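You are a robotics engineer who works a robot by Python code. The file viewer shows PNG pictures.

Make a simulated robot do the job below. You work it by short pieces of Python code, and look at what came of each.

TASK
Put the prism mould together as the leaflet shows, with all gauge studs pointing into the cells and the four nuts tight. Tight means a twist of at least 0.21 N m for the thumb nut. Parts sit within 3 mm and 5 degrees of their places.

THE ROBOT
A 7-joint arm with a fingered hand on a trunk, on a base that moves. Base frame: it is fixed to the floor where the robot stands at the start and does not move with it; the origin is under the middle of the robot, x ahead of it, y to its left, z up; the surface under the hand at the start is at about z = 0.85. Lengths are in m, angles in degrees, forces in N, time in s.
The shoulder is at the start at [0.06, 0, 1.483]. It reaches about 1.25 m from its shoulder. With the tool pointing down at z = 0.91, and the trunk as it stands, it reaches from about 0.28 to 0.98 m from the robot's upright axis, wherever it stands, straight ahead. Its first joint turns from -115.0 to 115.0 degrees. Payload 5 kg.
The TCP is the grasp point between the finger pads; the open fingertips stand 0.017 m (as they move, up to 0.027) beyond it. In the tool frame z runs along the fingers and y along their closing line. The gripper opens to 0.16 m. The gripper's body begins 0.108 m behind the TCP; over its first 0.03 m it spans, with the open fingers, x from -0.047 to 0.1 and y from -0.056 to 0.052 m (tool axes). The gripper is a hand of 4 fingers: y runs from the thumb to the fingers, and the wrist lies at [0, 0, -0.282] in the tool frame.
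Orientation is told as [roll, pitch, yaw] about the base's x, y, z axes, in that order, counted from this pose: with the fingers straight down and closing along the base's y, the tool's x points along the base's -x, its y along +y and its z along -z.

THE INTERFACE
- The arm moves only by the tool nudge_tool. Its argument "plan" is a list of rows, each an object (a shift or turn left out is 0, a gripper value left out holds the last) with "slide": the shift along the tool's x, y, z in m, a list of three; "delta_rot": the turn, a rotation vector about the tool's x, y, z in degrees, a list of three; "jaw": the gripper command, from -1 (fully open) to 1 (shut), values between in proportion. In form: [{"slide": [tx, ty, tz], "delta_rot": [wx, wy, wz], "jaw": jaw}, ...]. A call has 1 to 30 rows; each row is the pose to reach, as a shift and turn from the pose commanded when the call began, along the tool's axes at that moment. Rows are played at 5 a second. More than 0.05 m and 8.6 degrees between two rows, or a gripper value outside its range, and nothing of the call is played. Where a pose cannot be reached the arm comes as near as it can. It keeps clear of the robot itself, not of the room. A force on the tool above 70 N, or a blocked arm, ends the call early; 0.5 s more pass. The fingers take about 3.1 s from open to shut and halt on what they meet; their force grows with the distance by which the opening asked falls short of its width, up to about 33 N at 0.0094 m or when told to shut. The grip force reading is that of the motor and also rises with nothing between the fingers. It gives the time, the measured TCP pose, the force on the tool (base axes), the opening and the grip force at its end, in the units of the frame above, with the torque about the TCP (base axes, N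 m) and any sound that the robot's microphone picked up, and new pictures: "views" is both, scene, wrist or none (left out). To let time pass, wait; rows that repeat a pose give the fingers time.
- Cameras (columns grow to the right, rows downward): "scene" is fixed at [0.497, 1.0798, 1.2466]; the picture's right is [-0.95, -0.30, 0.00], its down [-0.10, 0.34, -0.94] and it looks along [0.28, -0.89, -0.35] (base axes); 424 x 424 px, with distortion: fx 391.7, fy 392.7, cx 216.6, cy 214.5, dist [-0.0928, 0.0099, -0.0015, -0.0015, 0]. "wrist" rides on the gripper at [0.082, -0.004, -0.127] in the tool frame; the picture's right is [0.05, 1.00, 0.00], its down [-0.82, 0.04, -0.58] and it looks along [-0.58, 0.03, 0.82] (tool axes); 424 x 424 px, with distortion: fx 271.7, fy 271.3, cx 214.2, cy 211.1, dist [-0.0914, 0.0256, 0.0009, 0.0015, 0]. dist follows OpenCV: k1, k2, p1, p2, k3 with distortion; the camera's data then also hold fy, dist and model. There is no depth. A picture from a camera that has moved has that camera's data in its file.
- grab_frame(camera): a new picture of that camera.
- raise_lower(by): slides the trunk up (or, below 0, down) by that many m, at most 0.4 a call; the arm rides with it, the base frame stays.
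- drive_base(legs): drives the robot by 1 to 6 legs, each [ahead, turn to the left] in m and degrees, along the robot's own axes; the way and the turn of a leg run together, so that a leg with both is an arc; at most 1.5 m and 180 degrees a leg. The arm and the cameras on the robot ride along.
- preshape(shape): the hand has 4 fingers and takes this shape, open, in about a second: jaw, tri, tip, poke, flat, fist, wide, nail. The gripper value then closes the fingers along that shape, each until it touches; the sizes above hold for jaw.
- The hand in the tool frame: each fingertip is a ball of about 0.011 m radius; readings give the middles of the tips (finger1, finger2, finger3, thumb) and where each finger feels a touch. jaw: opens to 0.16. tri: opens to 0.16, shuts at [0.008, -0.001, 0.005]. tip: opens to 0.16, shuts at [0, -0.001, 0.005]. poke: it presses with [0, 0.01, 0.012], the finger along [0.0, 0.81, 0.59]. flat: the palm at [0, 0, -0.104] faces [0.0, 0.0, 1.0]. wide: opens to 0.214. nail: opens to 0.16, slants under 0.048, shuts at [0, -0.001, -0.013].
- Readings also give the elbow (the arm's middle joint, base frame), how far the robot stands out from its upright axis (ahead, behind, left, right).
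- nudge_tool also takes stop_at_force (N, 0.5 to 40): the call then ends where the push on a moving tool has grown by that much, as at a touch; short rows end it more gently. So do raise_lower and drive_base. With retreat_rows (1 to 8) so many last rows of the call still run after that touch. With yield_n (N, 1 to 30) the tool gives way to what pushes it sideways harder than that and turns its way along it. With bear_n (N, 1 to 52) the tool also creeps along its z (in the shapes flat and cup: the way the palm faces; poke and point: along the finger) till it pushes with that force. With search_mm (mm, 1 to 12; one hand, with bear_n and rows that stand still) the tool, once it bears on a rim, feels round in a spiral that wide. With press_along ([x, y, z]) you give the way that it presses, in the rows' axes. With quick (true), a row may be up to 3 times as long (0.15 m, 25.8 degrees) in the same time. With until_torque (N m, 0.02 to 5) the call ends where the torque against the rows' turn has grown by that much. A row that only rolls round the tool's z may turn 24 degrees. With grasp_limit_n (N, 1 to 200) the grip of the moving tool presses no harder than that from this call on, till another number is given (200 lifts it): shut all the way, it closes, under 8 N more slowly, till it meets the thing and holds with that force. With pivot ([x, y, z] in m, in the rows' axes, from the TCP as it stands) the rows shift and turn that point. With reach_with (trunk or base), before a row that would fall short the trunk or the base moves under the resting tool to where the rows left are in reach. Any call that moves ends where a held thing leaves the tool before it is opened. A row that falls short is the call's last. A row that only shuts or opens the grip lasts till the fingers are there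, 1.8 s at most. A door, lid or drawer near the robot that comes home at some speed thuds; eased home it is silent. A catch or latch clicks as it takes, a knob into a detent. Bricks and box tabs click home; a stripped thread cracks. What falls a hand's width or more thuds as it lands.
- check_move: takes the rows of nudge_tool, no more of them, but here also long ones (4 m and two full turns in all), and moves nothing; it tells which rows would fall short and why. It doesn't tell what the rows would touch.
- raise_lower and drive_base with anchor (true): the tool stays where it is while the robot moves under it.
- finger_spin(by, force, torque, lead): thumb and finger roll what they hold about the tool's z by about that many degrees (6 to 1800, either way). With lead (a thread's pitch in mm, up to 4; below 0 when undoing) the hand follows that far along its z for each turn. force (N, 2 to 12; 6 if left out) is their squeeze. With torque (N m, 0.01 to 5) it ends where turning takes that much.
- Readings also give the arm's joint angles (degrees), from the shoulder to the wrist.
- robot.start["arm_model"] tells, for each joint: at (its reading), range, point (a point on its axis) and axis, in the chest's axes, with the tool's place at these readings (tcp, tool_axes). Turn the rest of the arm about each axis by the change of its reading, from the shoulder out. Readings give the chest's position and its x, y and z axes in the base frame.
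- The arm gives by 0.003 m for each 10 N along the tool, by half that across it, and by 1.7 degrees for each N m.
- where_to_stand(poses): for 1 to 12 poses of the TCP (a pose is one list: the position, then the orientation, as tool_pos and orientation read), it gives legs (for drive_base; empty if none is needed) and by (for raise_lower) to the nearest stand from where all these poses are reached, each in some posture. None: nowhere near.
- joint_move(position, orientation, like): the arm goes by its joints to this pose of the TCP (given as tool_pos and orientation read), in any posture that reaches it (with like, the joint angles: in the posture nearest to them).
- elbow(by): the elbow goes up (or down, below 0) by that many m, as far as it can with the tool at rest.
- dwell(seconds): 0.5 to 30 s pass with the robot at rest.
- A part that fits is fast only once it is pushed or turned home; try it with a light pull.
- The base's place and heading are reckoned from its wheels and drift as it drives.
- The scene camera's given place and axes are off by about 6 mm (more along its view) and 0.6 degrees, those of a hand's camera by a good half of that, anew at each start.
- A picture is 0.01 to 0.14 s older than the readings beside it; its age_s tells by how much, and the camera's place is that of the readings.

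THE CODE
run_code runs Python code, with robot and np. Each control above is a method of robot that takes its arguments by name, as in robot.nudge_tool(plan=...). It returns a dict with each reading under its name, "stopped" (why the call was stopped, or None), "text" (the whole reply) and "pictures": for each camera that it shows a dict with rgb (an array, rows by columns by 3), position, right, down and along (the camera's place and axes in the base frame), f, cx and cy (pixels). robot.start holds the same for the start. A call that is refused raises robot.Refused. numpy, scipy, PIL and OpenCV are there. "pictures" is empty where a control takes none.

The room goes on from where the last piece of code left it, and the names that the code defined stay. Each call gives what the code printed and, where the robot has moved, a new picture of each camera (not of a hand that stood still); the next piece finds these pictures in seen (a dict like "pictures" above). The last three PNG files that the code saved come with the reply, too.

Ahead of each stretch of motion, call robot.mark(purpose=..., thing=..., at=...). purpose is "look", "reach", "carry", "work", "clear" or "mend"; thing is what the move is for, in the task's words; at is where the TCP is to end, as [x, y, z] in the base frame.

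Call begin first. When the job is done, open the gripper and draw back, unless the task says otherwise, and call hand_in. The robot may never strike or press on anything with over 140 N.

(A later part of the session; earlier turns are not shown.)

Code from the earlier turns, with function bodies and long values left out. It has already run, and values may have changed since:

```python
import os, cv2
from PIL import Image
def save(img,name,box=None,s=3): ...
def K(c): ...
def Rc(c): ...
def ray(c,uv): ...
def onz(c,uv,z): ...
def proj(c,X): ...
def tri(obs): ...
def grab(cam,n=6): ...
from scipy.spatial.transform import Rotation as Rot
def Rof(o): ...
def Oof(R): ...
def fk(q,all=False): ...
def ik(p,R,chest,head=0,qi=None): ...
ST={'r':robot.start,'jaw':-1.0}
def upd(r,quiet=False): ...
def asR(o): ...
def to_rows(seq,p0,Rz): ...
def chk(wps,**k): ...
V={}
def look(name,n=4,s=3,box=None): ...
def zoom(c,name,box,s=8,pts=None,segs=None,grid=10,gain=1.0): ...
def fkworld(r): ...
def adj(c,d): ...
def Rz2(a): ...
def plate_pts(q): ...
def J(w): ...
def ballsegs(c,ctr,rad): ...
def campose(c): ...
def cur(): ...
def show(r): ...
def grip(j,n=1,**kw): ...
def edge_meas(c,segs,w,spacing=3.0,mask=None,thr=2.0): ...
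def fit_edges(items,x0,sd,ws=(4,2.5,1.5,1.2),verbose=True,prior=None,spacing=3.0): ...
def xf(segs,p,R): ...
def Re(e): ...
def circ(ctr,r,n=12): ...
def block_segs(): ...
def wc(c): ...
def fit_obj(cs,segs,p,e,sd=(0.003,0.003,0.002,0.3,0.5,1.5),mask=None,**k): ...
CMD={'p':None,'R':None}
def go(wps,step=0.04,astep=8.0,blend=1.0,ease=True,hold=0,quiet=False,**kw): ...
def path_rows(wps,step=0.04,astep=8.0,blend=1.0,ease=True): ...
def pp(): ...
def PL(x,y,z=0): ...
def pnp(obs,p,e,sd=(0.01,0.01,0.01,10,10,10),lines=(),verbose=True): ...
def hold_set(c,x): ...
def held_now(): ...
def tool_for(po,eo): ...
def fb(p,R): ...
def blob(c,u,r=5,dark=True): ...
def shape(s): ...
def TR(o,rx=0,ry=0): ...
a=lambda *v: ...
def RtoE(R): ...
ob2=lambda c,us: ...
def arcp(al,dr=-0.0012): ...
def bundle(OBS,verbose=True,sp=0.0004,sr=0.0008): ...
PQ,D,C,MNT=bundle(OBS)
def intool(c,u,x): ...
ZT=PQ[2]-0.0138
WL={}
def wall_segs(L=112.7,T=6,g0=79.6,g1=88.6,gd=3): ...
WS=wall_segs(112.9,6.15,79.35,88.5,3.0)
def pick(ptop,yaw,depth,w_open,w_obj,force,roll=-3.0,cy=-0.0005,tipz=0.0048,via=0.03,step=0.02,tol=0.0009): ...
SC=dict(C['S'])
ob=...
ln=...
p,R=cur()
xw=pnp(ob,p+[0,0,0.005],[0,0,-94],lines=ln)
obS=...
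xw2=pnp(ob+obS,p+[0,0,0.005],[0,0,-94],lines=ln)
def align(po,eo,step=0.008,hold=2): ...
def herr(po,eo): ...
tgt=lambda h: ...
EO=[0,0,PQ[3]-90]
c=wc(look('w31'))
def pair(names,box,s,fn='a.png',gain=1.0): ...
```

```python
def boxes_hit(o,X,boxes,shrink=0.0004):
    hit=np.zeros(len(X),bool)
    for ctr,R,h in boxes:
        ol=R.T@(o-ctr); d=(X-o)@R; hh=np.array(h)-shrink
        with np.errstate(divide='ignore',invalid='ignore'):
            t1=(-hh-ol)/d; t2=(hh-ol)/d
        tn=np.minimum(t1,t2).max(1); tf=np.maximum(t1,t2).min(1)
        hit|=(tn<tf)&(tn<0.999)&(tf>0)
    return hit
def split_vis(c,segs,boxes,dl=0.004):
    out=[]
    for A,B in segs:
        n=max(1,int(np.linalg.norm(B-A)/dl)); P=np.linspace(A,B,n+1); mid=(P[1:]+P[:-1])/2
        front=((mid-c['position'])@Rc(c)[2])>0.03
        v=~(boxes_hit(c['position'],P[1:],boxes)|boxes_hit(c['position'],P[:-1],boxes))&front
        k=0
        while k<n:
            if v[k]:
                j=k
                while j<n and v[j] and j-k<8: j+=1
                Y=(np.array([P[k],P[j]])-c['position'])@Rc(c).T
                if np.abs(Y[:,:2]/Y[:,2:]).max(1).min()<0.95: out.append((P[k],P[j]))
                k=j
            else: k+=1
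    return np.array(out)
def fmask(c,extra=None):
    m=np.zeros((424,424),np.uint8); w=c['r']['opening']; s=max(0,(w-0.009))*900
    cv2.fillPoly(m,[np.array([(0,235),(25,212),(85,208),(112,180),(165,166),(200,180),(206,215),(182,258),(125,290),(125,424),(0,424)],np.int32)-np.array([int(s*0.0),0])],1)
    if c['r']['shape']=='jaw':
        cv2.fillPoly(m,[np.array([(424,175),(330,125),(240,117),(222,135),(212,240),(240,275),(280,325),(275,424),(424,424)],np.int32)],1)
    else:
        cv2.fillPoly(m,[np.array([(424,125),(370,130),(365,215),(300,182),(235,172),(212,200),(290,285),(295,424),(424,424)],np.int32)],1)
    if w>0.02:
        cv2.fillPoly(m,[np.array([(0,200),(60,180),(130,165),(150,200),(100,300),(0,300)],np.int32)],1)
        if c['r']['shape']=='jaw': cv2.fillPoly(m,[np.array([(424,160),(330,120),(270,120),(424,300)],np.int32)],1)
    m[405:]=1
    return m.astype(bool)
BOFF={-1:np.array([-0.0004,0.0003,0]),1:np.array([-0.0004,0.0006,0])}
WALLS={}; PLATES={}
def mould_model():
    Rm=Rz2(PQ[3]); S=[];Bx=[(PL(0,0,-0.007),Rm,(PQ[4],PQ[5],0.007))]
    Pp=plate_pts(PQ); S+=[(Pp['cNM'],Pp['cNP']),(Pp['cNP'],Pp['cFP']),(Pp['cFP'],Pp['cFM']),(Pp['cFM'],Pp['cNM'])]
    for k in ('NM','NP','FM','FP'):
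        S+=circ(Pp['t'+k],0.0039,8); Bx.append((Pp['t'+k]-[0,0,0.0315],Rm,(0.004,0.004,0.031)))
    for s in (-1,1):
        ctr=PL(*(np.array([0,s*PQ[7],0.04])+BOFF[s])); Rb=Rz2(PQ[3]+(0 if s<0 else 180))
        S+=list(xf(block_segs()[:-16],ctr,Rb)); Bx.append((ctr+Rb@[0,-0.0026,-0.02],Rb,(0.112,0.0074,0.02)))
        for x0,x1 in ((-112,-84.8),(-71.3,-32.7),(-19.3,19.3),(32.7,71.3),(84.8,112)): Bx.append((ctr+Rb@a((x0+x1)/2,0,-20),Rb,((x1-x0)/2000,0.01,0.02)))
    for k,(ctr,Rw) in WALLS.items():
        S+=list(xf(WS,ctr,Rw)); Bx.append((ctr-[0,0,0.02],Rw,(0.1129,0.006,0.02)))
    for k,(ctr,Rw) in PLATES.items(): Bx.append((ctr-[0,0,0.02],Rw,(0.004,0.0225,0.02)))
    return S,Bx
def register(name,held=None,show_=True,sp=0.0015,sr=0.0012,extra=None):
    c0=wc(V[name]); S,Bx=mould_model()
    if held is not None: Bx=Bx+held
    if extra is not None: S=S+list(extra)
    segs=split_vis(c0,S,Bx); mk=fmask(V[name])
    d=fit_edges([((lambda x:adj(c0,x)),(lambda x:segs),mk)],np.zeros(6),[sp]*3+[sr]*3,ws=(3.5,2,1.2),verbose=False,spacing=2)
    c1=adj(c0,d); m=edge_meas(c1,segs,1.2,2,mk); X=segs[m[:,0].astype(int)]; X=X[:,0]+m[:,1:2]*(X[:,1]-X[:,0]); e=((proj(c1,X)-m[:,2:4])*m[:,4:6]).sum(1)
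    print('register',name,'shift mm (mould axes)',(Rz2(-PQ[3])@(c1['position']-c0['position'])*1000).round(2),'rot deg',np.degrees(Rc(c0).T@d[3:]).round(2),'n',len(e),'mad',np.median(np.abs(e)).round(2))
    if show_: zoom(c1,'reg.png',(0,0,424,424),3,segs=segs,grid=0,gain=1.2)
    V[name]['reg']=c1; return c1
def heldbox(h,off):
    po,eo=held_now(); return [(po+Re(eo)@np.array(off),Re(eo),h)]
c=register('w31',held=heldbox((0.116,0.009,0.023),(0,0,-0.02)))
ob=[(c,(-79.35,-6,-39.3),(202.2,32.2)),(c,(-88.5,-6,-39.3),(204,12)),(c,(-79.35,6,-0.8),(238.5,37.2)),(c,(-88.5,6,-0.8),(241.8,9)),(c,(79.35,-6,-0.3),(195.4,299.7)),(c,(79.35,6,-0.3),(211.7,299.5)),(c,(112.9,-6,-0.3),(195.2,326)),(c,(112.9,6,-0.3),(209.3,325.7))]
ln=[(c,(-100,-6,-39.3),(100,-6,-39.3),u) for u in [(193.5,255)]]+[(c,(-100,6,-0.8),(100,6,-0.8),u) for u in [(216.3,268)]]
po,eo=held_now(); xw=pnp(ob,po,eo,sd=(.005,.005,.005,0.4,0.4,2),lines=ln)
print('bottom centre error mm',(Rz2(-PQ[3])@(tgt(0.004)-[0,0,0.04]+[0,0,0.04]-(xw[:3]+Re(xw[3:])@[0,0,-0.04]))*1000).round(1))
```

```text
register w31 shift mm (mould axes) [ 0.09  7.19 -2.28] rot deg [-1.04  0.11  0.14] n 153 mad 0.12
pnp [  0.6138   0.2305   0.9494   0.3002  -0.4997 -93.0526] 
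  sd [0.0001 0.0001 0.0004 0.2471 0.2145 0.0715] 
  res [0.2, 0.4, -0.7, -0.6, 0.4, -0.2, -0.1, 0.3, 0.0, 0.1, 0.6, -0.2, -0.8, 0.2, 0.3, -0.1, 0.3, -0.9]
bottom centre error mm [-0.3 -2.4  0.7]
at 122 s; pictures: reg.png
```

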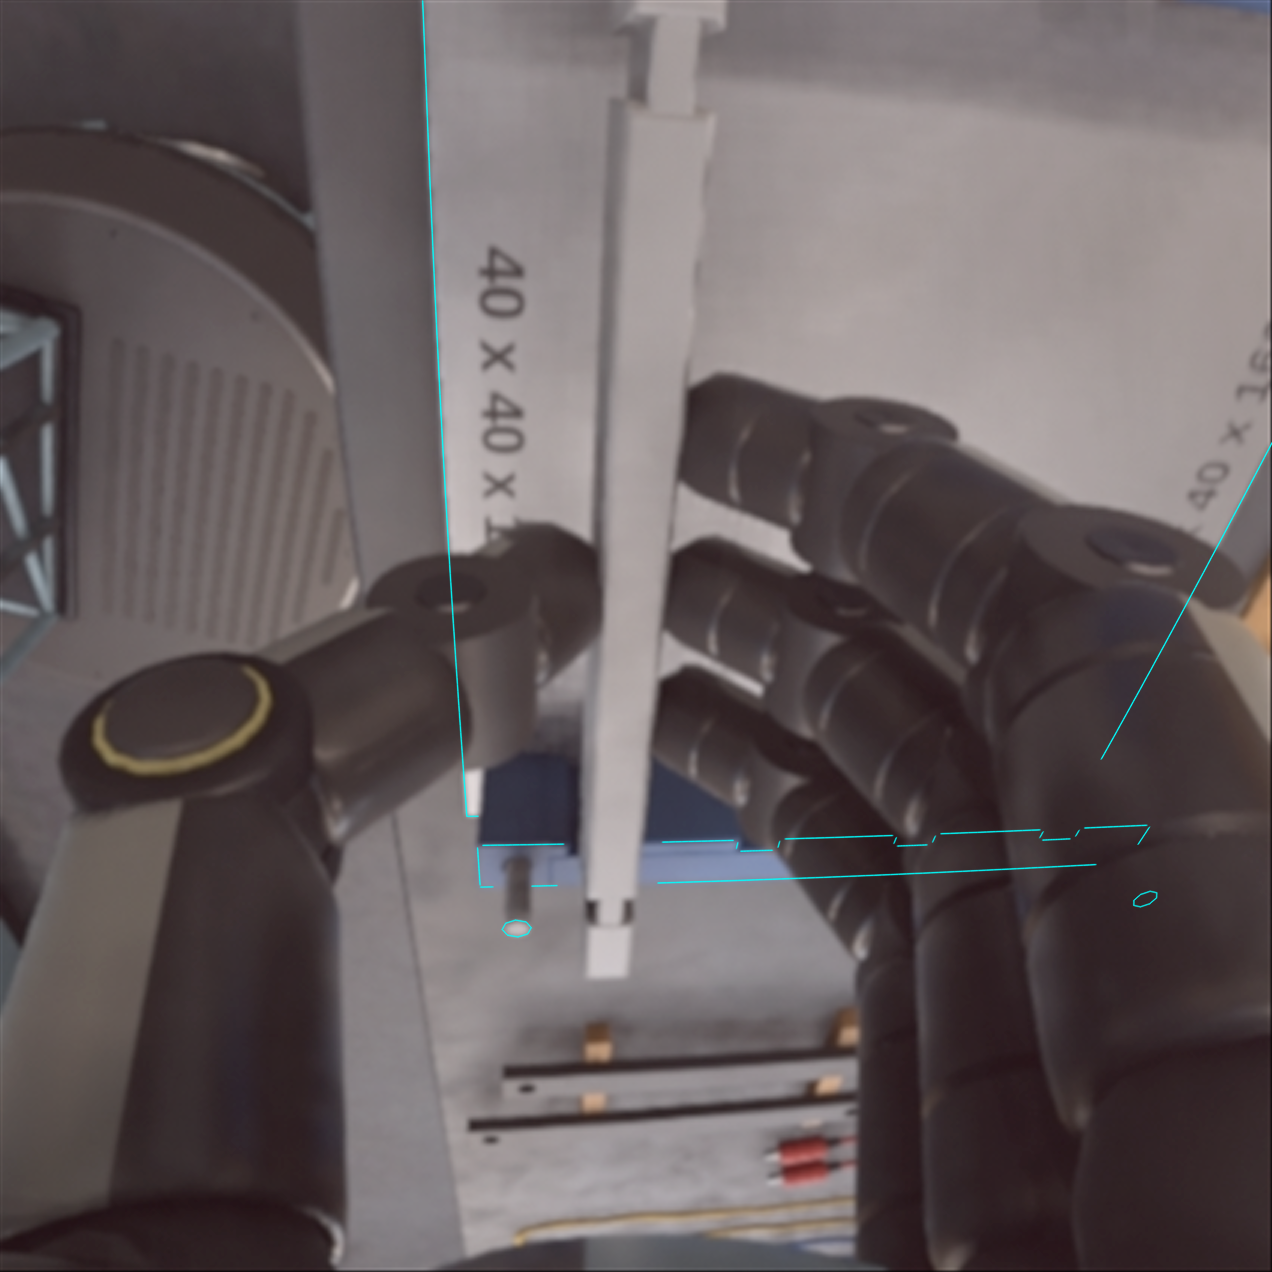

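```python
for i in range(5):
    k=robot.grab_frame(camera='wrist')['pictures']['wrist']; print(k['age_s'],k['position'],k['along'],blob(k,(172.4,309.5),5,False).round(2))
print(ST['r']['tool_pos'],ST['r']['orientation'],cur()[0],Oof(cur()[1]),CMD['p'],Oof(CMD['R']),fkworld(ST['r'])[0],Oof(fkworld(ST['r'])[1]))
r30=V['w30']['r']; print(r30['tool_pos'],r30['orientation'],campose(V['w30'])[0],Oof(campose(V['w30'])[1]),fkworld(r30)[0],Oof(fkworld(r30)[1]))
print(ST['r']['joint angles'],r30['joint angles'],ST['r']['chest position'],r30['chest position'],ST['r']['chest axes'],r30['chest axes'])
def fit_edges(items,x0,sd,ws=(4,2.5,1.5,1.2),verbose=True,prior=None,spacing=3.0,sig=0.3):
    x0=np.array(x0,float);sd=np.array(sd,float);x=x0.copy(); xp=x0 if prior is None else np.array(prior,float)
    for w in ws:
        M=[edge_meas(cf(x),np.array(sf(x)),w,spacing,mk) for cf,sf,mk in items]
        def g(z):
            xx=xp+z*sd; res=[]
            for (cf,sf,mk),m in zip(items,M):
                if not len(m): continue
                S=np.array(sf(xx))[m[:,0].astype(int)]; X=S[:,0]+m[:,1:2]*(S[:,1]-S[:,0])
                res.append(((proj(cf(xx),X).reshape(-1,2)-m[:,2:4])*m[:,4:6]).sum(1))
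            return np.concatenate(res)
        W=np.concatenate([m[:,6] for m in M if len(m)]); z=(x-xp)/sd
        e0=g(z); Jm=np.array([(g(z+1e-3*np.eye(len(z))[i])-e0)/1e-3 for i in range(len(z))]).T; dz=np.zeros(len(z))
        for it in range(12):
            e=e0+Jm@dz; wt=(W/sig)**2/(1+(e/max(0.4,w/3))**2)
            H=Jm.T@(Jm*wt[:,None])+np.eye(len(z)); dz=-np.linalg.solve(H,Jm.T@(wt*e0)+z)
        x=xp+(z+dz)*sd
    if verbose: print('fit',x,'\n  sd',np.sqrt(np.diag(np.linalg.inv(H)))*sd,'n',len(e),'mad px',np.median(np.abs(e)).round(2))
    return x
import inspect
def split_vis(c,segs,boxes,dl=0.004):
    out=[]
    for A,B in segs:
        n=max(1,int(np.linalg.norm(B-A)/dl)); P=np.linspace(A,B,n+1)
        Y=(P-c['position'])@Rc(c).T; ok=(Y[:,2]>0.03)&(np.abs(Y[:,:2]).max(1)<0.92*Y[:,2])&~boxes_hit(c['position'],P,boxes)
        v=ok[1:]&ok[:-1]; k=0
        while k<n:
            if v[k]:
                j=k
                while j<n and v[j] and j-k<8: j+=1
                out.append((P[k],P[j])); k=j
            else: k+=1
    return np.array(out)
def register(name,held=None,show_=True,sp=0.001,sr=0.002,extra=None):
    c0=wc(V[name]); S,Bx=mould_model()
    if held is not None: Bx=Bx+held
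    if extra is not None: S=S+list(extra)
    segs=split_vis(c0,S,Bx); mk=fmask(V[name])
    d=fit_edges([((lambda x:adj(c0,x)),(lambda x:segs),mk)],np.zeros(6),[sp]*3+[sr]*3,ws=(3.5,2,1.2),verbose=False,spacing=2,sig=1.2)
    c1=adj(c0,d); m=edge_meas(c1,segs,1.2,2,mk); X=segs[m[:,0].astype(int)]; X=X[:,0]+m[:,1:2]*(X[:,1]-X[:,0]); e=((proj(c1,X)-m[:,2:4])*m[:,4:6]).sum(1)
    print('register',name,'shift mm (mould axes)',(Rz2(-PQ[3])@(c1['position']-c0['position'])*1000).round(2),'rot deg',np.degrees(Rc(c0).T@d[3:]).round(2),'n',len(e),'mad',np.median(np.abs(e)).round(2))
    if show_: zoom(c1,'reg.png',(0,0,424,424),3,segs=segs,grid=0,gain=1.2)
    V[name]['reg']=c1; return c1
c=register('w31',held=heldbox((0.116,0.009,0.023),(0,0,-0.02)))
zoom(wc(V['w31']),'a.png',(340,0,424,30),12,segs=mould_model()[0],gain=1.2)
```

```text
0.078 [0.6014 0.3092 1.0704] [ 0.0801 -0.5802 -0.8106] [172.39 309.65]
0.078 [0.6014 0.3092 1.0704] [ 0.0801 -0.5802 -0.8106] [172.39 309.65]
0.078 [0.6014 0.3092 1.0704] [ 0.0801 -0.5802 -0.8106] [172.38 309.67]
0.078 [0.6014 0.3092 1.0704] [ 0.0801 -0.5802 -0.8106] [172.37 309.65]
0.078 [0.6014 0.3092 1.0704] [ 0.0801 -0.5802 -0.8106] [172.36 309.67]
[0.614, 0.227, 0.945] [5.3, 0.1, -92.3] [0.6138 0.2266 0.9444] [  5.2283  -0.0329 -92.4078] [0.6135 0.229  0.9449] [  5.0031   0.1005 -92.3281] [0.6143 0.2266 0.9447] [  5.3446   0.025  -92.3812]
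[0.6133, 0.2258, 0.9579] [3.2, 0.1, -94.2] [0.6138 0.2269 0.9576] [  3.2932   0.0077 -94.2981] [0.6137 0.2258 0.958 ] [  3.314    0.0997 -94.2872]
[-57.9, 37.0, -2.3, 131.2, -14.0, 7.8, 51.9] [-54.3, 35.5, 0.9, 130.5, -12.6, 11.6, 51.2] [0.1479, -0.025, 1.2947] [0.1479, -0.0249, 1.2947] [[0.9373, -0.3486, -0.0003], [0.3486, 0.9373, -0.0004], [0.0005, 0.0003, 1.0]] [[0.9373, -0.3486, -0.0004], [0.3486, 0.9373, -0.0005], [0.0005, 0.0004, 1.0]]
register w31 shift mm (mould axes) [ 0.08  0.92 -0.84] rot deg [ 0.06 -0.01  0.01] n 152 mad 0.17
at 122 s; pictures: reg.png, a.png
```

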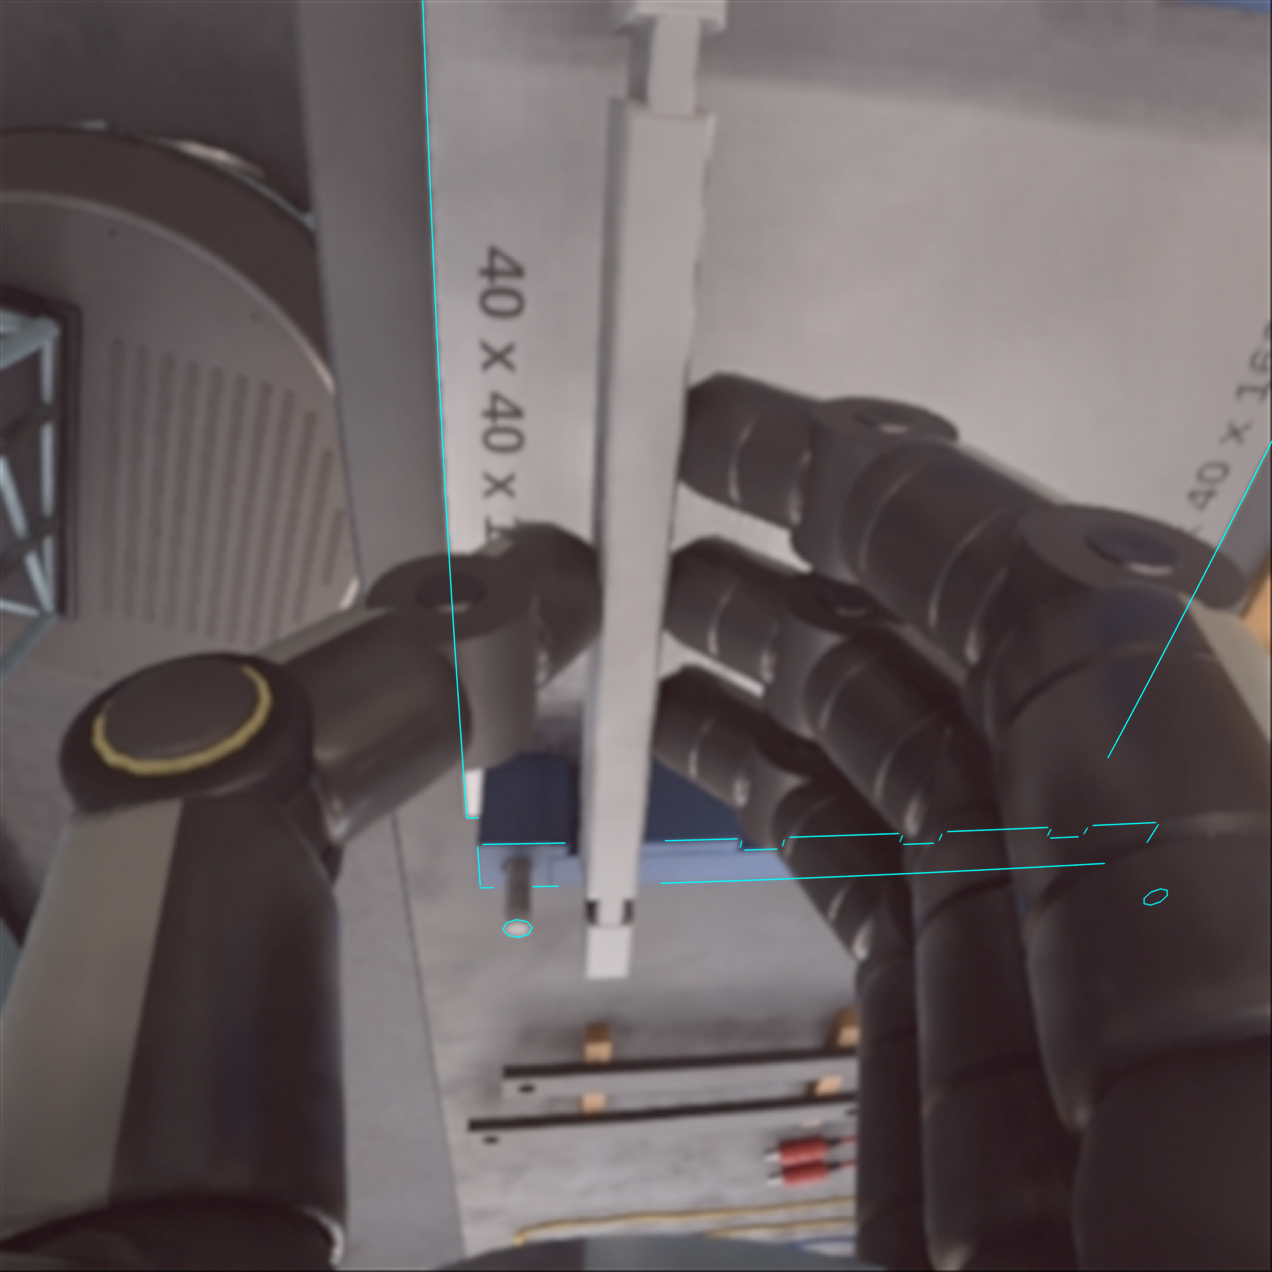

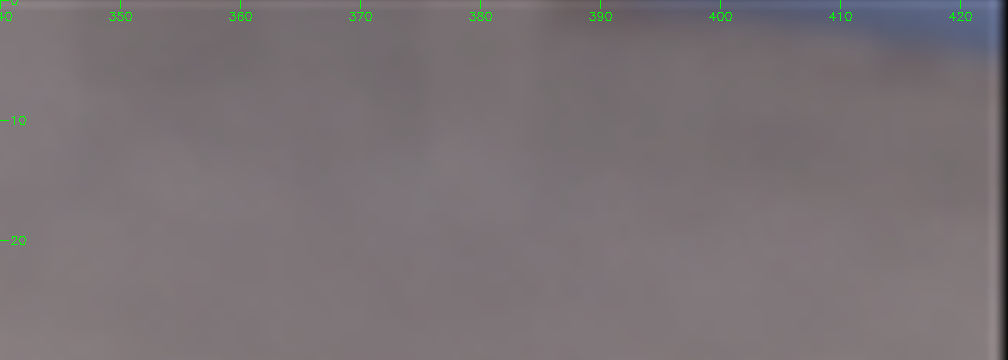

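```python
def cur():
    p,R=campose(robot.grab_frame(camera='wrist')['pictures']['wrist']); r=ST['r']
    return (p+np.array(r['tool_pos']))/2,Rot.from_matrix([R,Rof(r['orientation'])]).mean().as_matrix()
def corr(xh,po,eo,ref=(0,0,-0.04),gain=1.0):
    """rigid correction that takes held pose xh to (po,eo); returns cmd pose"""
    Rh=Re(xh[3:]);Rt=Re(eo); Rd=Rt@Rh.T; a_=xh[:3]+Rh@np.array(ref); b_=np.array(po)+Rt@np.array(ref)
    print('correction mm',(Rz2(-PQ[3])@(b_-a_)*1000).round(1),'deg',Rot.from_matrix(Rd).as_rotvec(degrees=True).round(2))
    pm,_=cur()
    return dict(p=CMD['p']+(b_+Rd@(pm-a_)-pm)*gain,o=Rd@CMD['R'])
ob=[(c,X,u) for _,X,u in ob]; ln=[(c,A,B,u) for _,A,B,u in ln]
xw=pnp(ob,po,eo,sd=(.005,.005,.005,0.4,0.3,2),lines=ln)
xw[4]=0
t=corr(xw,tgt(0.042),EO)
r=go([dict(p=t['p'],o=t['o'],n=2),dict(d=[0,0,-0.008],step=0.003),dict(d=[0,0,-0.03],step=0.005),dict(d=[0,0,-0.009],step=0.003)],stop_at_force=6)
pp(); print(held_now(),tgt(0))
```

```text
pnp [  0.6135   0.2267   0.9488   0.2373   0.2647 -93.2415] 
  sd [0.0001 0.0001 0.0003 0.2433 0.2075 0.0707] 
  res [0.2, 0.7, -0.6, -0.2, 0.4, -0.5, -0.1, 0.2, 0.1, 0.0, 0.7, -0.3, -0.8, 0.3, 0.3, -0.0, 0.2, -0.9]
correction mm [-0.3  1.1 -0.7] deg [ 0.01  0.24 -0.5 ]
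clock:125.4 | stopped:stopped in row 15: the force on the tool changed by as much as was asked; the commanded pose now lies on the row's line, as far along as the tool got | tool_pos:[0.6136, 0.2277, 0.9015] | orientation:[5.3, 0.2, -92.8] | wrist_force:[0.9, 0.9, -5.2] | moment:[0.07, -0.01, 0.0] | opening:0.0087 | gripper_force:19.8
    touch [[0.03, 0.0058, 0.0063], [0.0002, 0.006, 0.0045], [-0.0295, 0.0053, 0.005], [-0.0002, -0.0059, 0.004]]
    stopped in row 15 the force on the tool changed by as much as was asked; the commanded pose now lies on the row's line, as far along as the tool got
pose [0.6142 0.2277 0.9026] [  5.3    0.09 -92.83]  cmd [0.6142 0.2277 0.9026] [  5.3    0.09 -92.83]
(array([0.6139, 0.2269, 0.9081]), array([  0.0055,  -0.0353, -93.7006])) [0.6135 0.2278 0.9061]
at 125 s; pictures: scene, wrist
```

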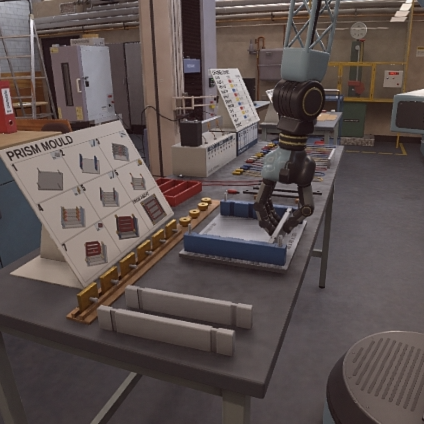

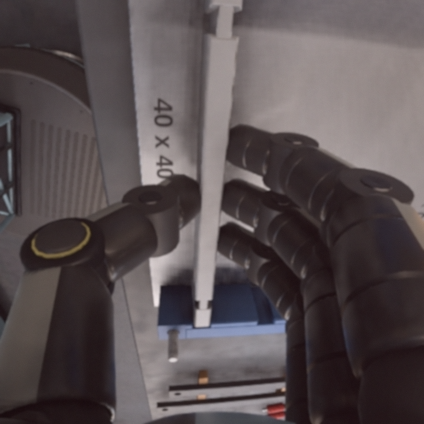

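```python
robot.mark(purpose='clear',thing='first wall',at=[0.614,0.228,0.95])
grip(J(0.022)); cS=look('w32')
WALLS[0]=(tgt(0),Re(EO))
m,yw=WL['B']; m=m+[0,-0.002,0]
robot.mark(purpose='reach',thing='second wall',at=[m[0],m[1],0.887])
Rt=TR([0,0,yw],-3)
r=go([dict(d=[0,0,0.055],step=0.025,jaw=J(0.025)),dict(p=m+Rz2(yw)@[-0.035,0,0]+[0,0,0.085],o=Rt,jaw=J(0.04),step=0.04)],blend=2,hold=1); pp(); print(r['joint angles'])
c=wc(look('w33'))
```

```text
clock:126.7 | stopped:None | tool_pos:[0.6138, 0.2279, 0.9012] | orientation:[5.3, 0.0, -93.0] | wrist_force:[0.1, -0.1, -0.6] | moment:[-0.01, 0.0, 0.05] | opening:0.0222 | gripper_force:0.0
    mean force [-0.49, -0.09, -0.44]
clock:130.5 | stopped:None | tool_pos:[0.6915, 0.5506, 0.9771] | orientation:[2.8, 0.4, -0.6] | wrist_force:[-0.2, 0.2, -1.3] | moment:[0.0, -0.02, -0.03] | opening:0.0381 | gripper_force:0.0
pose [0.6914 0.5506 0.9762] [ 2.81  0.39 -0.64]  cmd [0.6909 0.5511 0.9773] [ 3.    0.   -0.28]
[-50.1, 56.5, 31.7, 85.9, -34.6, 45.5, -15.9]
at 130 s; pictures: scene, wrist, w32.png, w33.png
```

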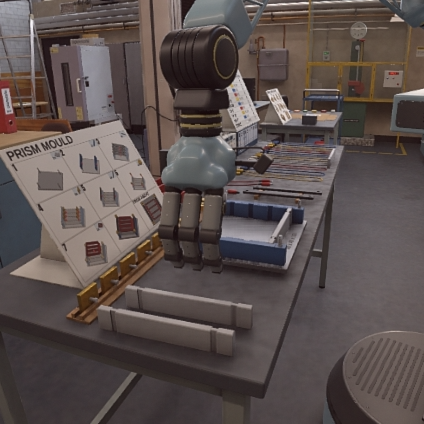

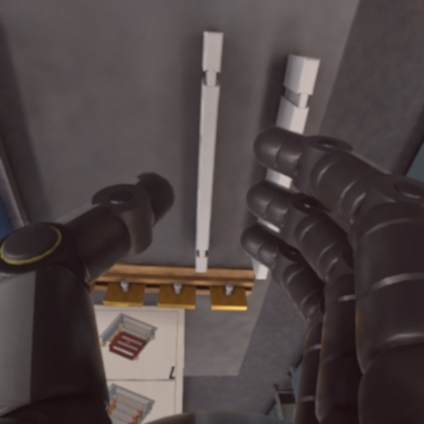

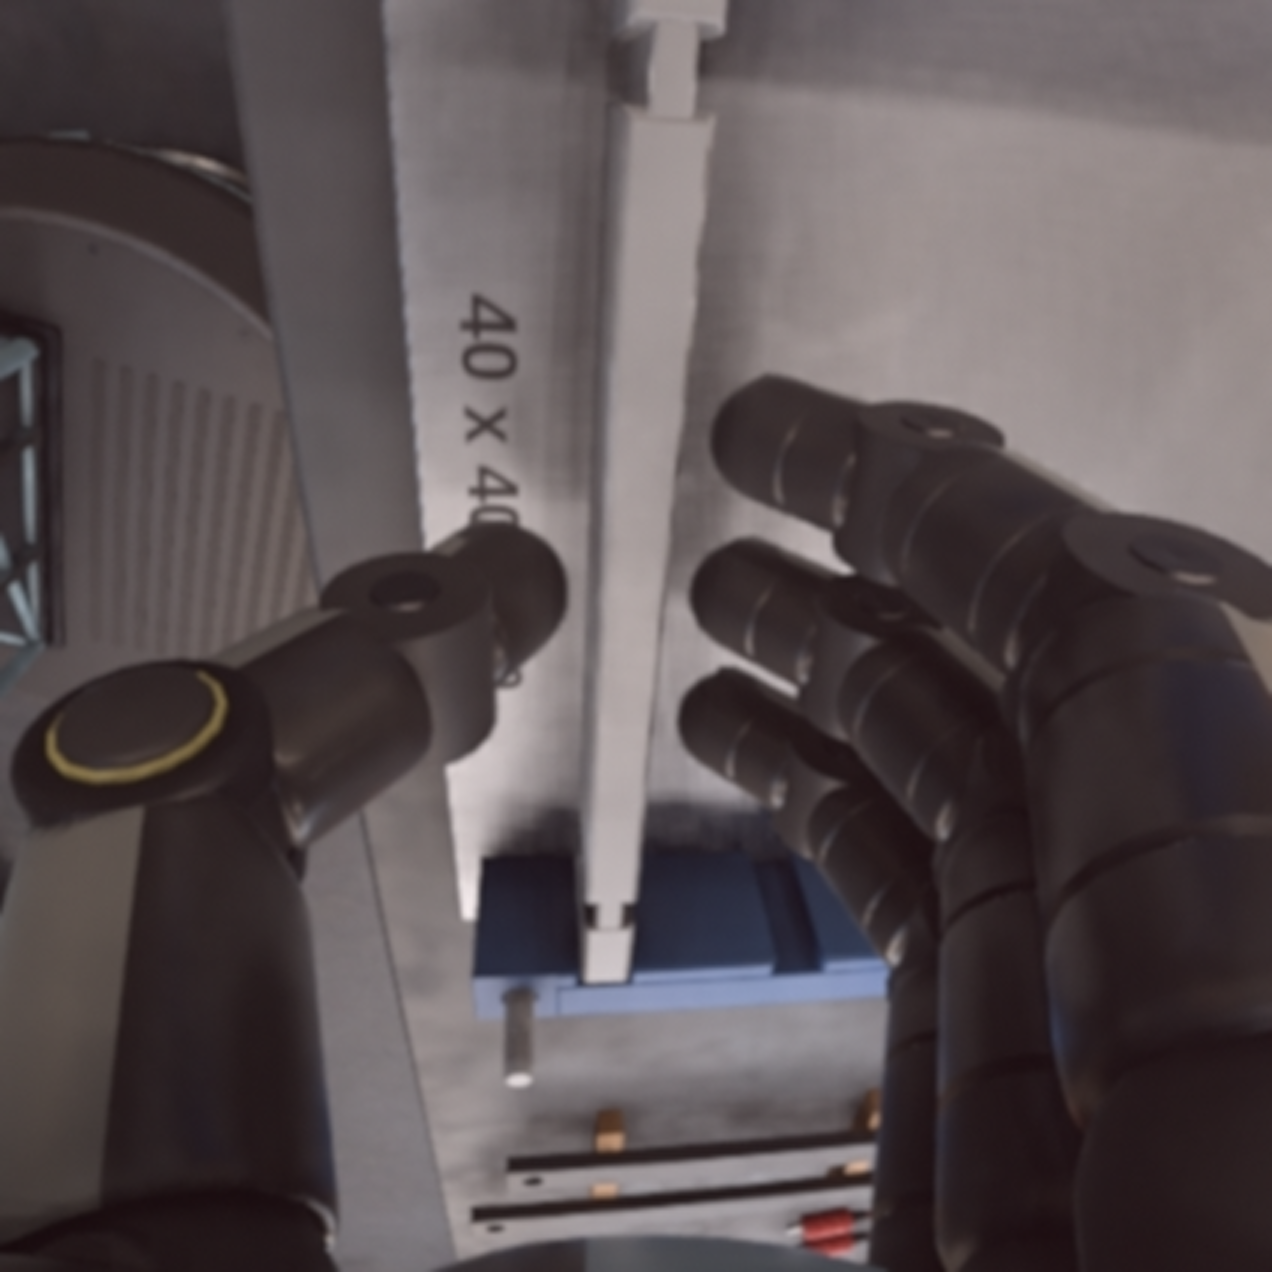

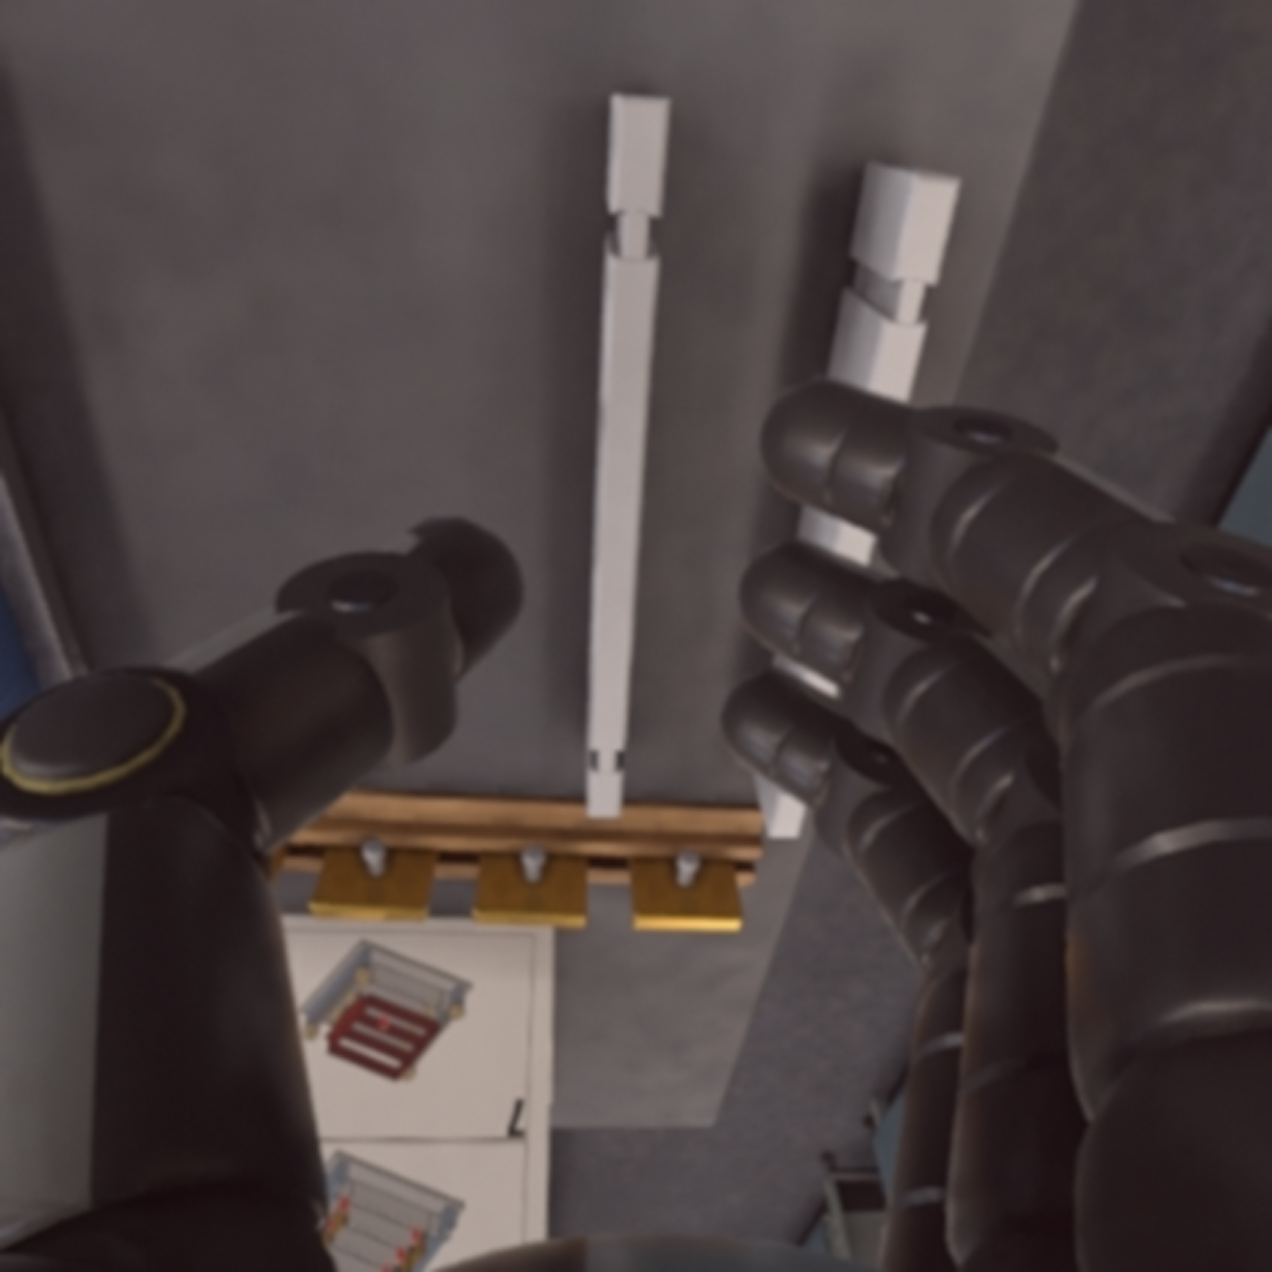

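```python
def fit_table_wall(c,m,yw):
    x=fit_edges([(lambda x:c,lambda x:xf(WS,np.r_[x[:2],ZT+0.04],Rz2(x[2])),None)],np.r_[m[:2],yw],[.003,.003,1.5],spacing=2,ws=(5,2.5,1.5,1.2))
    zoom(c,'a.png',(160,20,260,290),4,segs=xf(WS,np.r_[x[:2],ZT+0.04],Rz2(x[2]))); return x
G=onz(c,[(213.3,31.8),(201.3,271.7)],ZT+0.04); d=G[0]-G[1]; print(G.mean(0),np.degrees(np.arctan2(-d[1],-d[0])),np.linalg.norm(d))
x=fit_table_wall(c,G.mean(0),np.degrees(np.arctan2(-d[1],-d[0])))
r=pick([x[0],x[1],ZT+0.04],x[2],0.011,0.026,0.012,21,roll=-4.5,cy=-0.0002)
cA=look('w34')
tg=PL(-0.026,0)
robot.mark(purpose='carry',thing='second wall',at=[tg[0],tg[1],0.90])
Rt=TR([0,0,PQ[3]-90+1],-5)
r=go([dict(d=[0,0,0.012],step=0.007),dict(d=[0,0,0.075],step=0.025),dict(p=[tg[0]+0.01,tg[1]+0.06,0.978],o=TR([0,0,-78],-5),step=0.035,astep=7),dict(p=[tg[0],tg[1],0.965],o=Rt,step=0.025,astep=7),dict(d=[0,0,-0.015],step=0.008)],blend=2,hold=1); pp(); print(r['joint angles'])
c=wc(look('w35'))
```

```text
[0.724  0.551  0.8923] -1.0754705850706034 0.22498221955217426
fit [ 0.7244  0.5505 -1.2317] 
  sd [0.0001 0.     0.0191] n 240 mad px 0.25
grasp error (tool, mm) [ 0.2 -1.1 -1.1] [ 4.52 -0.29 -1.08] [-0.1, 0.0, -0.1]
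clock:135.0 | stopped:None | tool_pos:[0.7253, 0.5507, 0.8852] | orientation:[4.5, -0.3, -1.0] | wrist_force:[-0.8, 0.8, 0.1] | moment:[0.02, -0.03, 0.01] | opening:0.0101 | gripper_force:21.1
    mean force [0.06, 0.98, 0.04]
    touch [[0.03, 0.0071, 0.0054], [0.0001, 0.0066, 0.0049], [-0.0302, 0.0064, 0.0049], [0.0002, -0.0045, 0.004]]
after grip error [ 0.8 -0.  -0.8] [[0.0297, 0.0145, 0.0063], [0.0008, 0.0157, 0.0057], [-0.0306, 0.0149, 0.0064], [0.0001, -0.016, 0.003]]
clock:140.0 | stopped:None | tool_pos:[0.6639, 0.2225, 0.95] | orientation:[4.8, -0.2, -92.7] | wrist_force:[0.4, -0.2, -8.2] | moment:[-0.01, 0.03, 0.0] | opening:0.0094 | gripper_force:21.0
    touch [[0.0301, 0.0067, 0.0049], [-0.0002, 0.007, 0.0055], [-0.0301, 0.0064, 0.0053], [0.0004, -0.0056, 0.0045]]
pose [0.6645 0.2235 0.9499] [  4.77  -0.23 -92.74]  cmd [0.6653 0.2239 0.95  ] [  5.     0.   -92.75]
[-51.9, 38.2, 0.3, 125.3, -13.7, 13.0, 47.7]
at 140 s; pictures: scene, wrist, a.png, w34.png, w35.png
```

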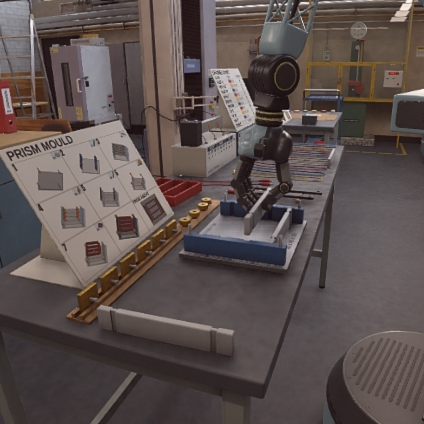

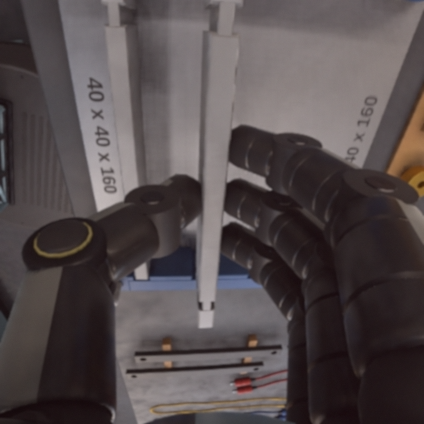

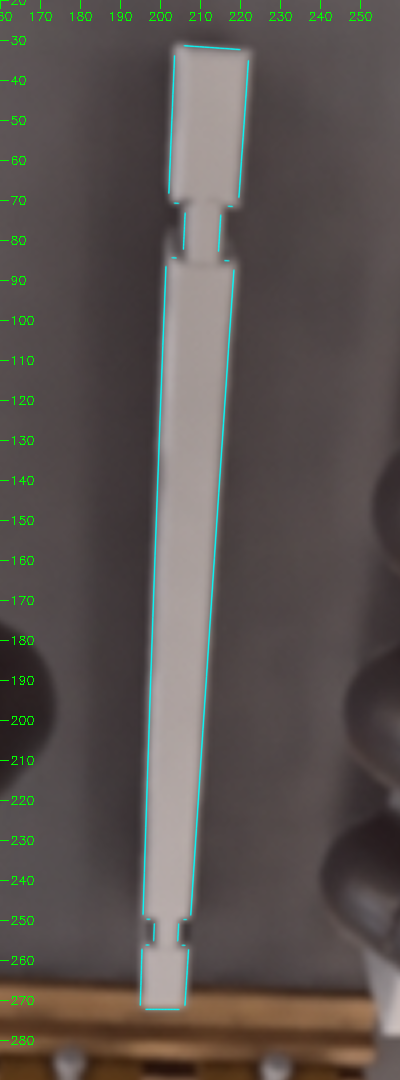

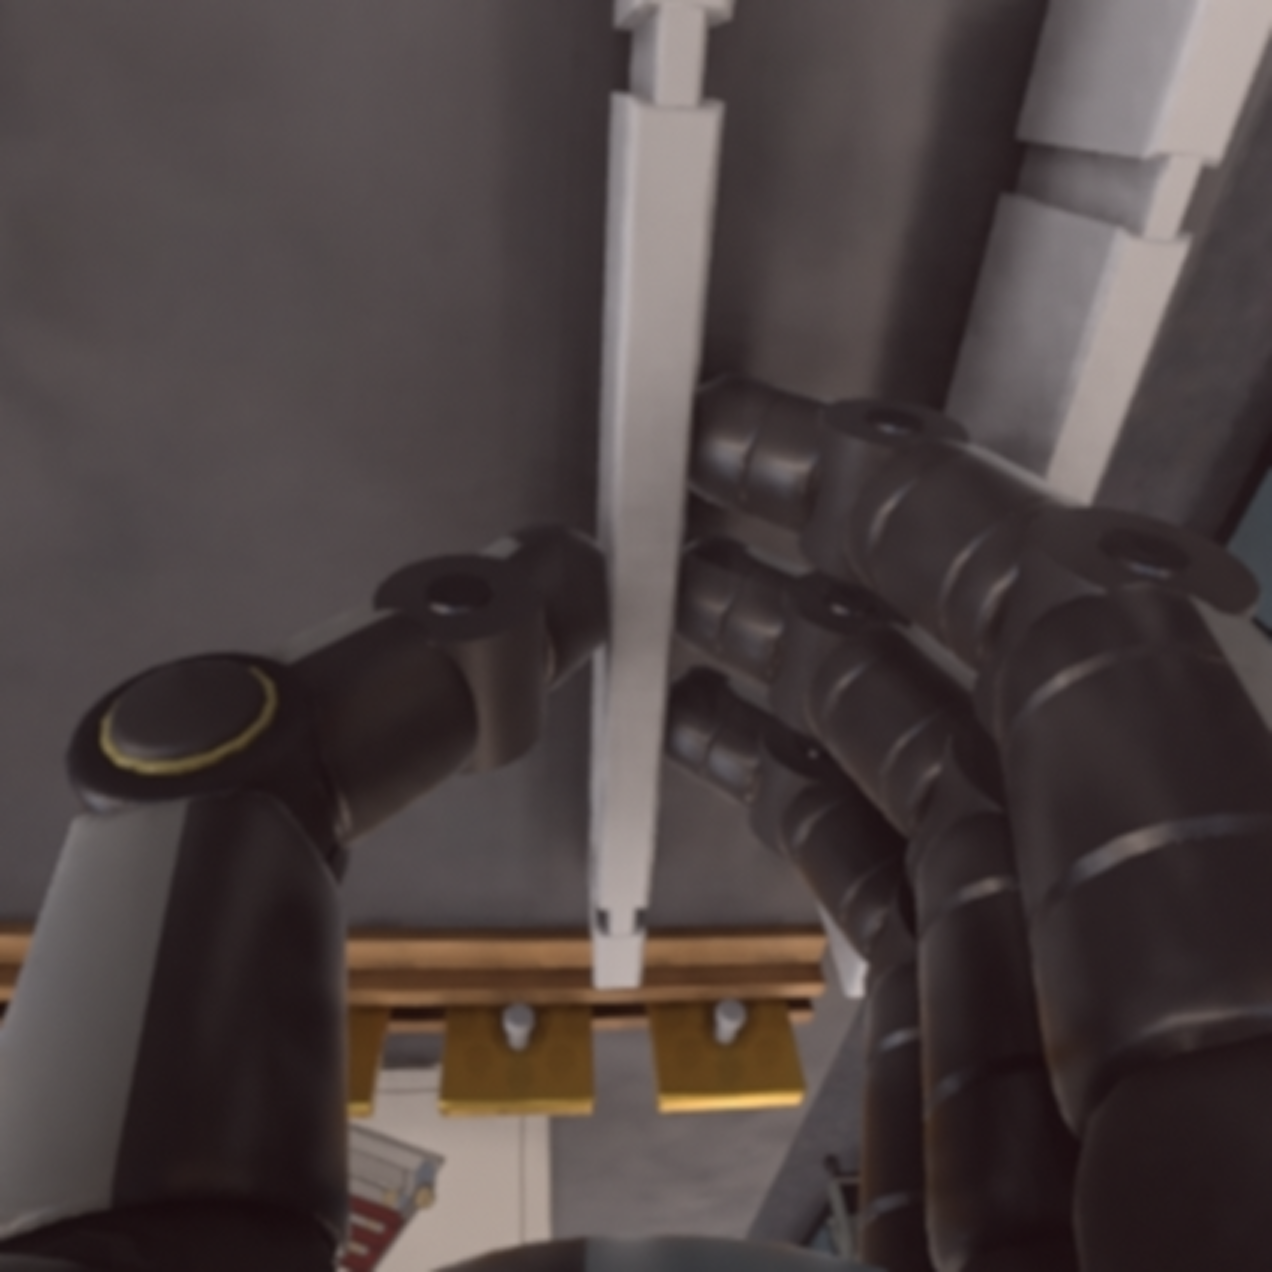

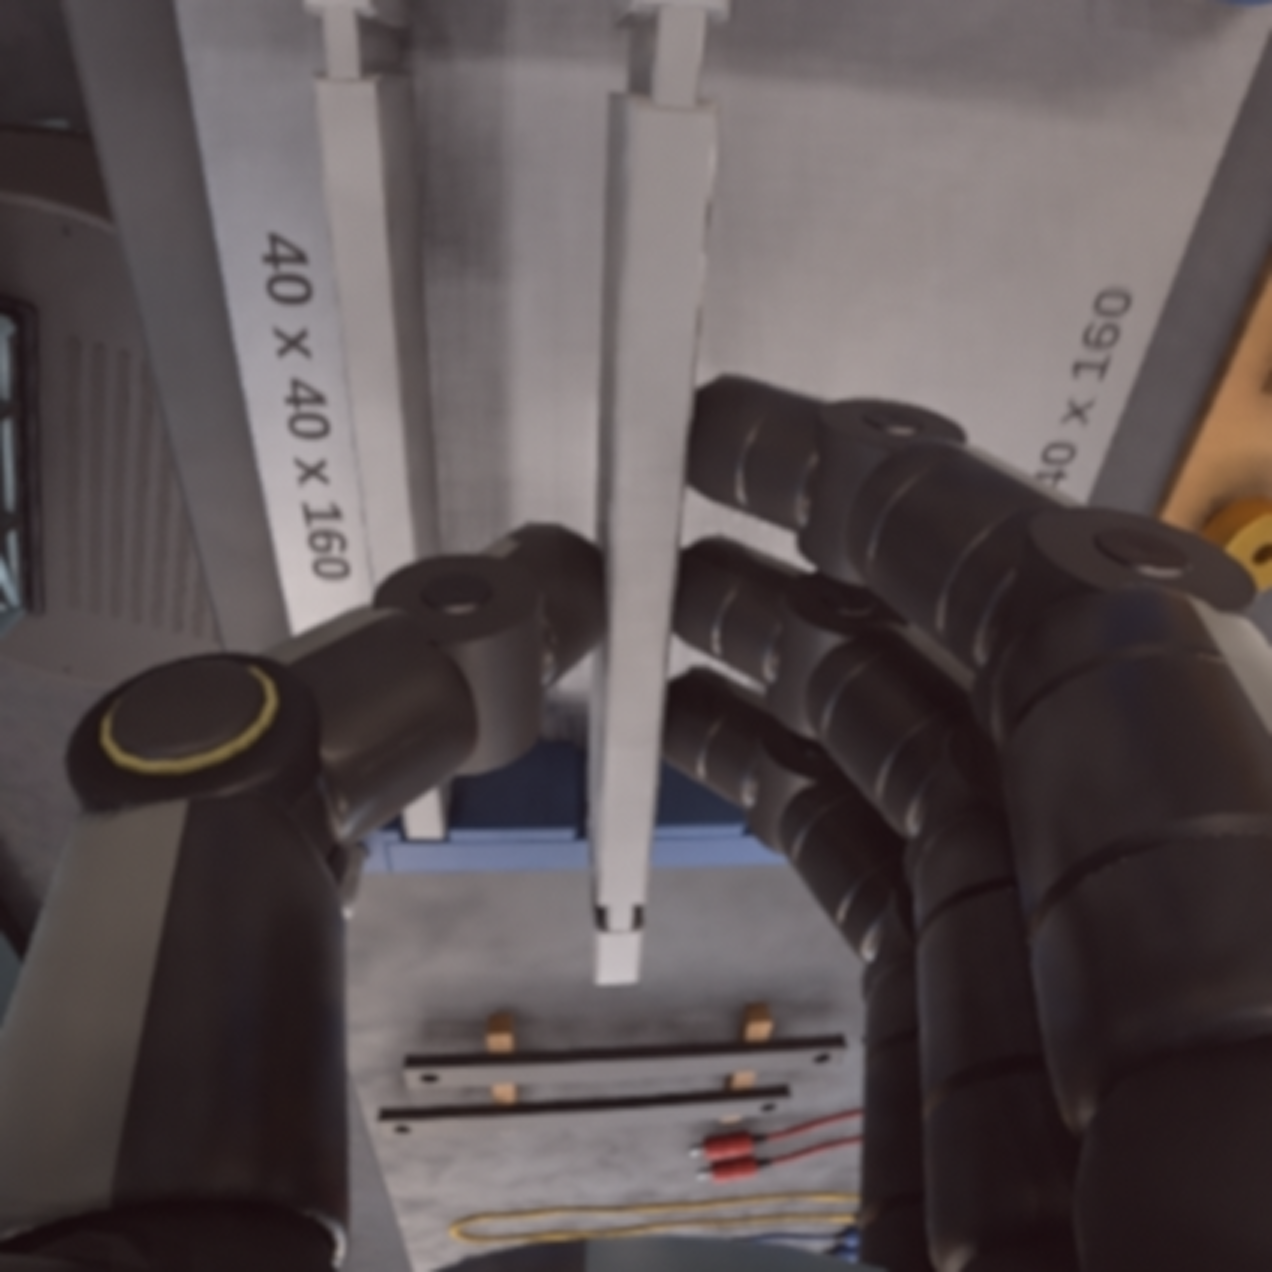

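```python
HW=np.array([(a(112.9,-4.5,-.3),a(112.9,4.5,-.3)),(a(90,-6,-.5),a(111,-6,-.5)),(a(90,6,-.5),a(111,6,-.5)),(a(81,-3,0),a(87,-3,0)),(a(81,3,0),a(87,3,0)),
 (a(79.35,-5.3,-.3),a(79.35,-3.8,-.3)),(a(79.35,5.3,-.3),a(79.35,3.8,-.3)),(a(88.5,-5.3,-.3),a(88.5,-3.8,-.3)),(a(88.5,5.3,-.3),a(88.5,3.8,-.3)),
 (a(-77,6,-.8),a(77,6,-.8)),(a(-77,-6,-39.3),a(-25,-6,-39.3)),(a(40,-6,-39.3),a(75,-6,-39.3)),
 (a(-87,-3,0),a(-81,-3,0)),(a(-87,3,0),a(-81,3,0)),(a(-87,-3,-39.5),a(-81,-3,-39.5)),(a(-79.35,-5.5,-39.3),a(-79.35,-3.5,-39.3)),(a(-88.5,-5.5,-39.3),a(-88.5,-3.5,-39.3)),
 (a(-79.35,3.6,-0.8),a(-79.35,5.5,-0.8)),(a(-88.5,3.6,-0.8),a(-88.5,5.5,-0.8))])
def fit_held(name,segs,sd,hb,box=(170,0,260,340),s=4,ws=(3,2,1.2),sig=0.5,**k):
    c=register(name,held=heldbox(*hb),**k)
    pc,Rcm=campose(V[name]); c0=wc(V[name])
    # start from the remembered pose in the hand, carried into the registered camera
    po=pc+Rcm@ST['held'][0]; Rh=Rcm@ST['held'][1]; Rd=Rc(c).T@Rc(c0); po=c['position']+Rd@(po-c0['position']); Rh=Rd@Rh
    x=fit_edges([(lambda x:c,lambda x:xf(segs,x[:3],Re(x[3:])),None)],np.r_[po,RtoE(Rh)],sd,spacing=2,ws=ws,sig=sig)
    zoom(c,'held.png',box,s,segs=xf(segs,x[:3],Re(x[3:])),gain=1.1)
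    ST['held']=(Rcm.T@(c0['position']+Rd.T@(x[:3]-c['position'])-pc),Rcm.T@Rd.T@Re(x[3:]))
    return x
xw=fit_held('w35',HW,(.0015,.001,.001,1,0.3,0.8),((0.116,0.009,0.023),(0,0,-0.02)))
tgt=lambda h:PL(-0.026,0.0002,0.04+h)
t=corr(xw,tgt(0.043),EO)
pair(['w31','w35'],(190,0,250,50),10,'b.png')
```

```text
register w35 shift mm (mould axes) [ 0.52 -0.01 -0.82] rot deg [-0.06  0.12  0.04] n 318 mad 0.12
fit [  0.6658   0.224    0.956   -0.4545  -0.2831 -93.107 ] 
  sd [0.0001 0.0001 0.0004 0.1025 0.2024 0.0342] n 241 mad px 0.25
correction mm [-0.1  0.2 -6.9] deg [ 0.26 -0.47 -0.64]
at 140 s; pictures: reg.png, held.png, b.png
```

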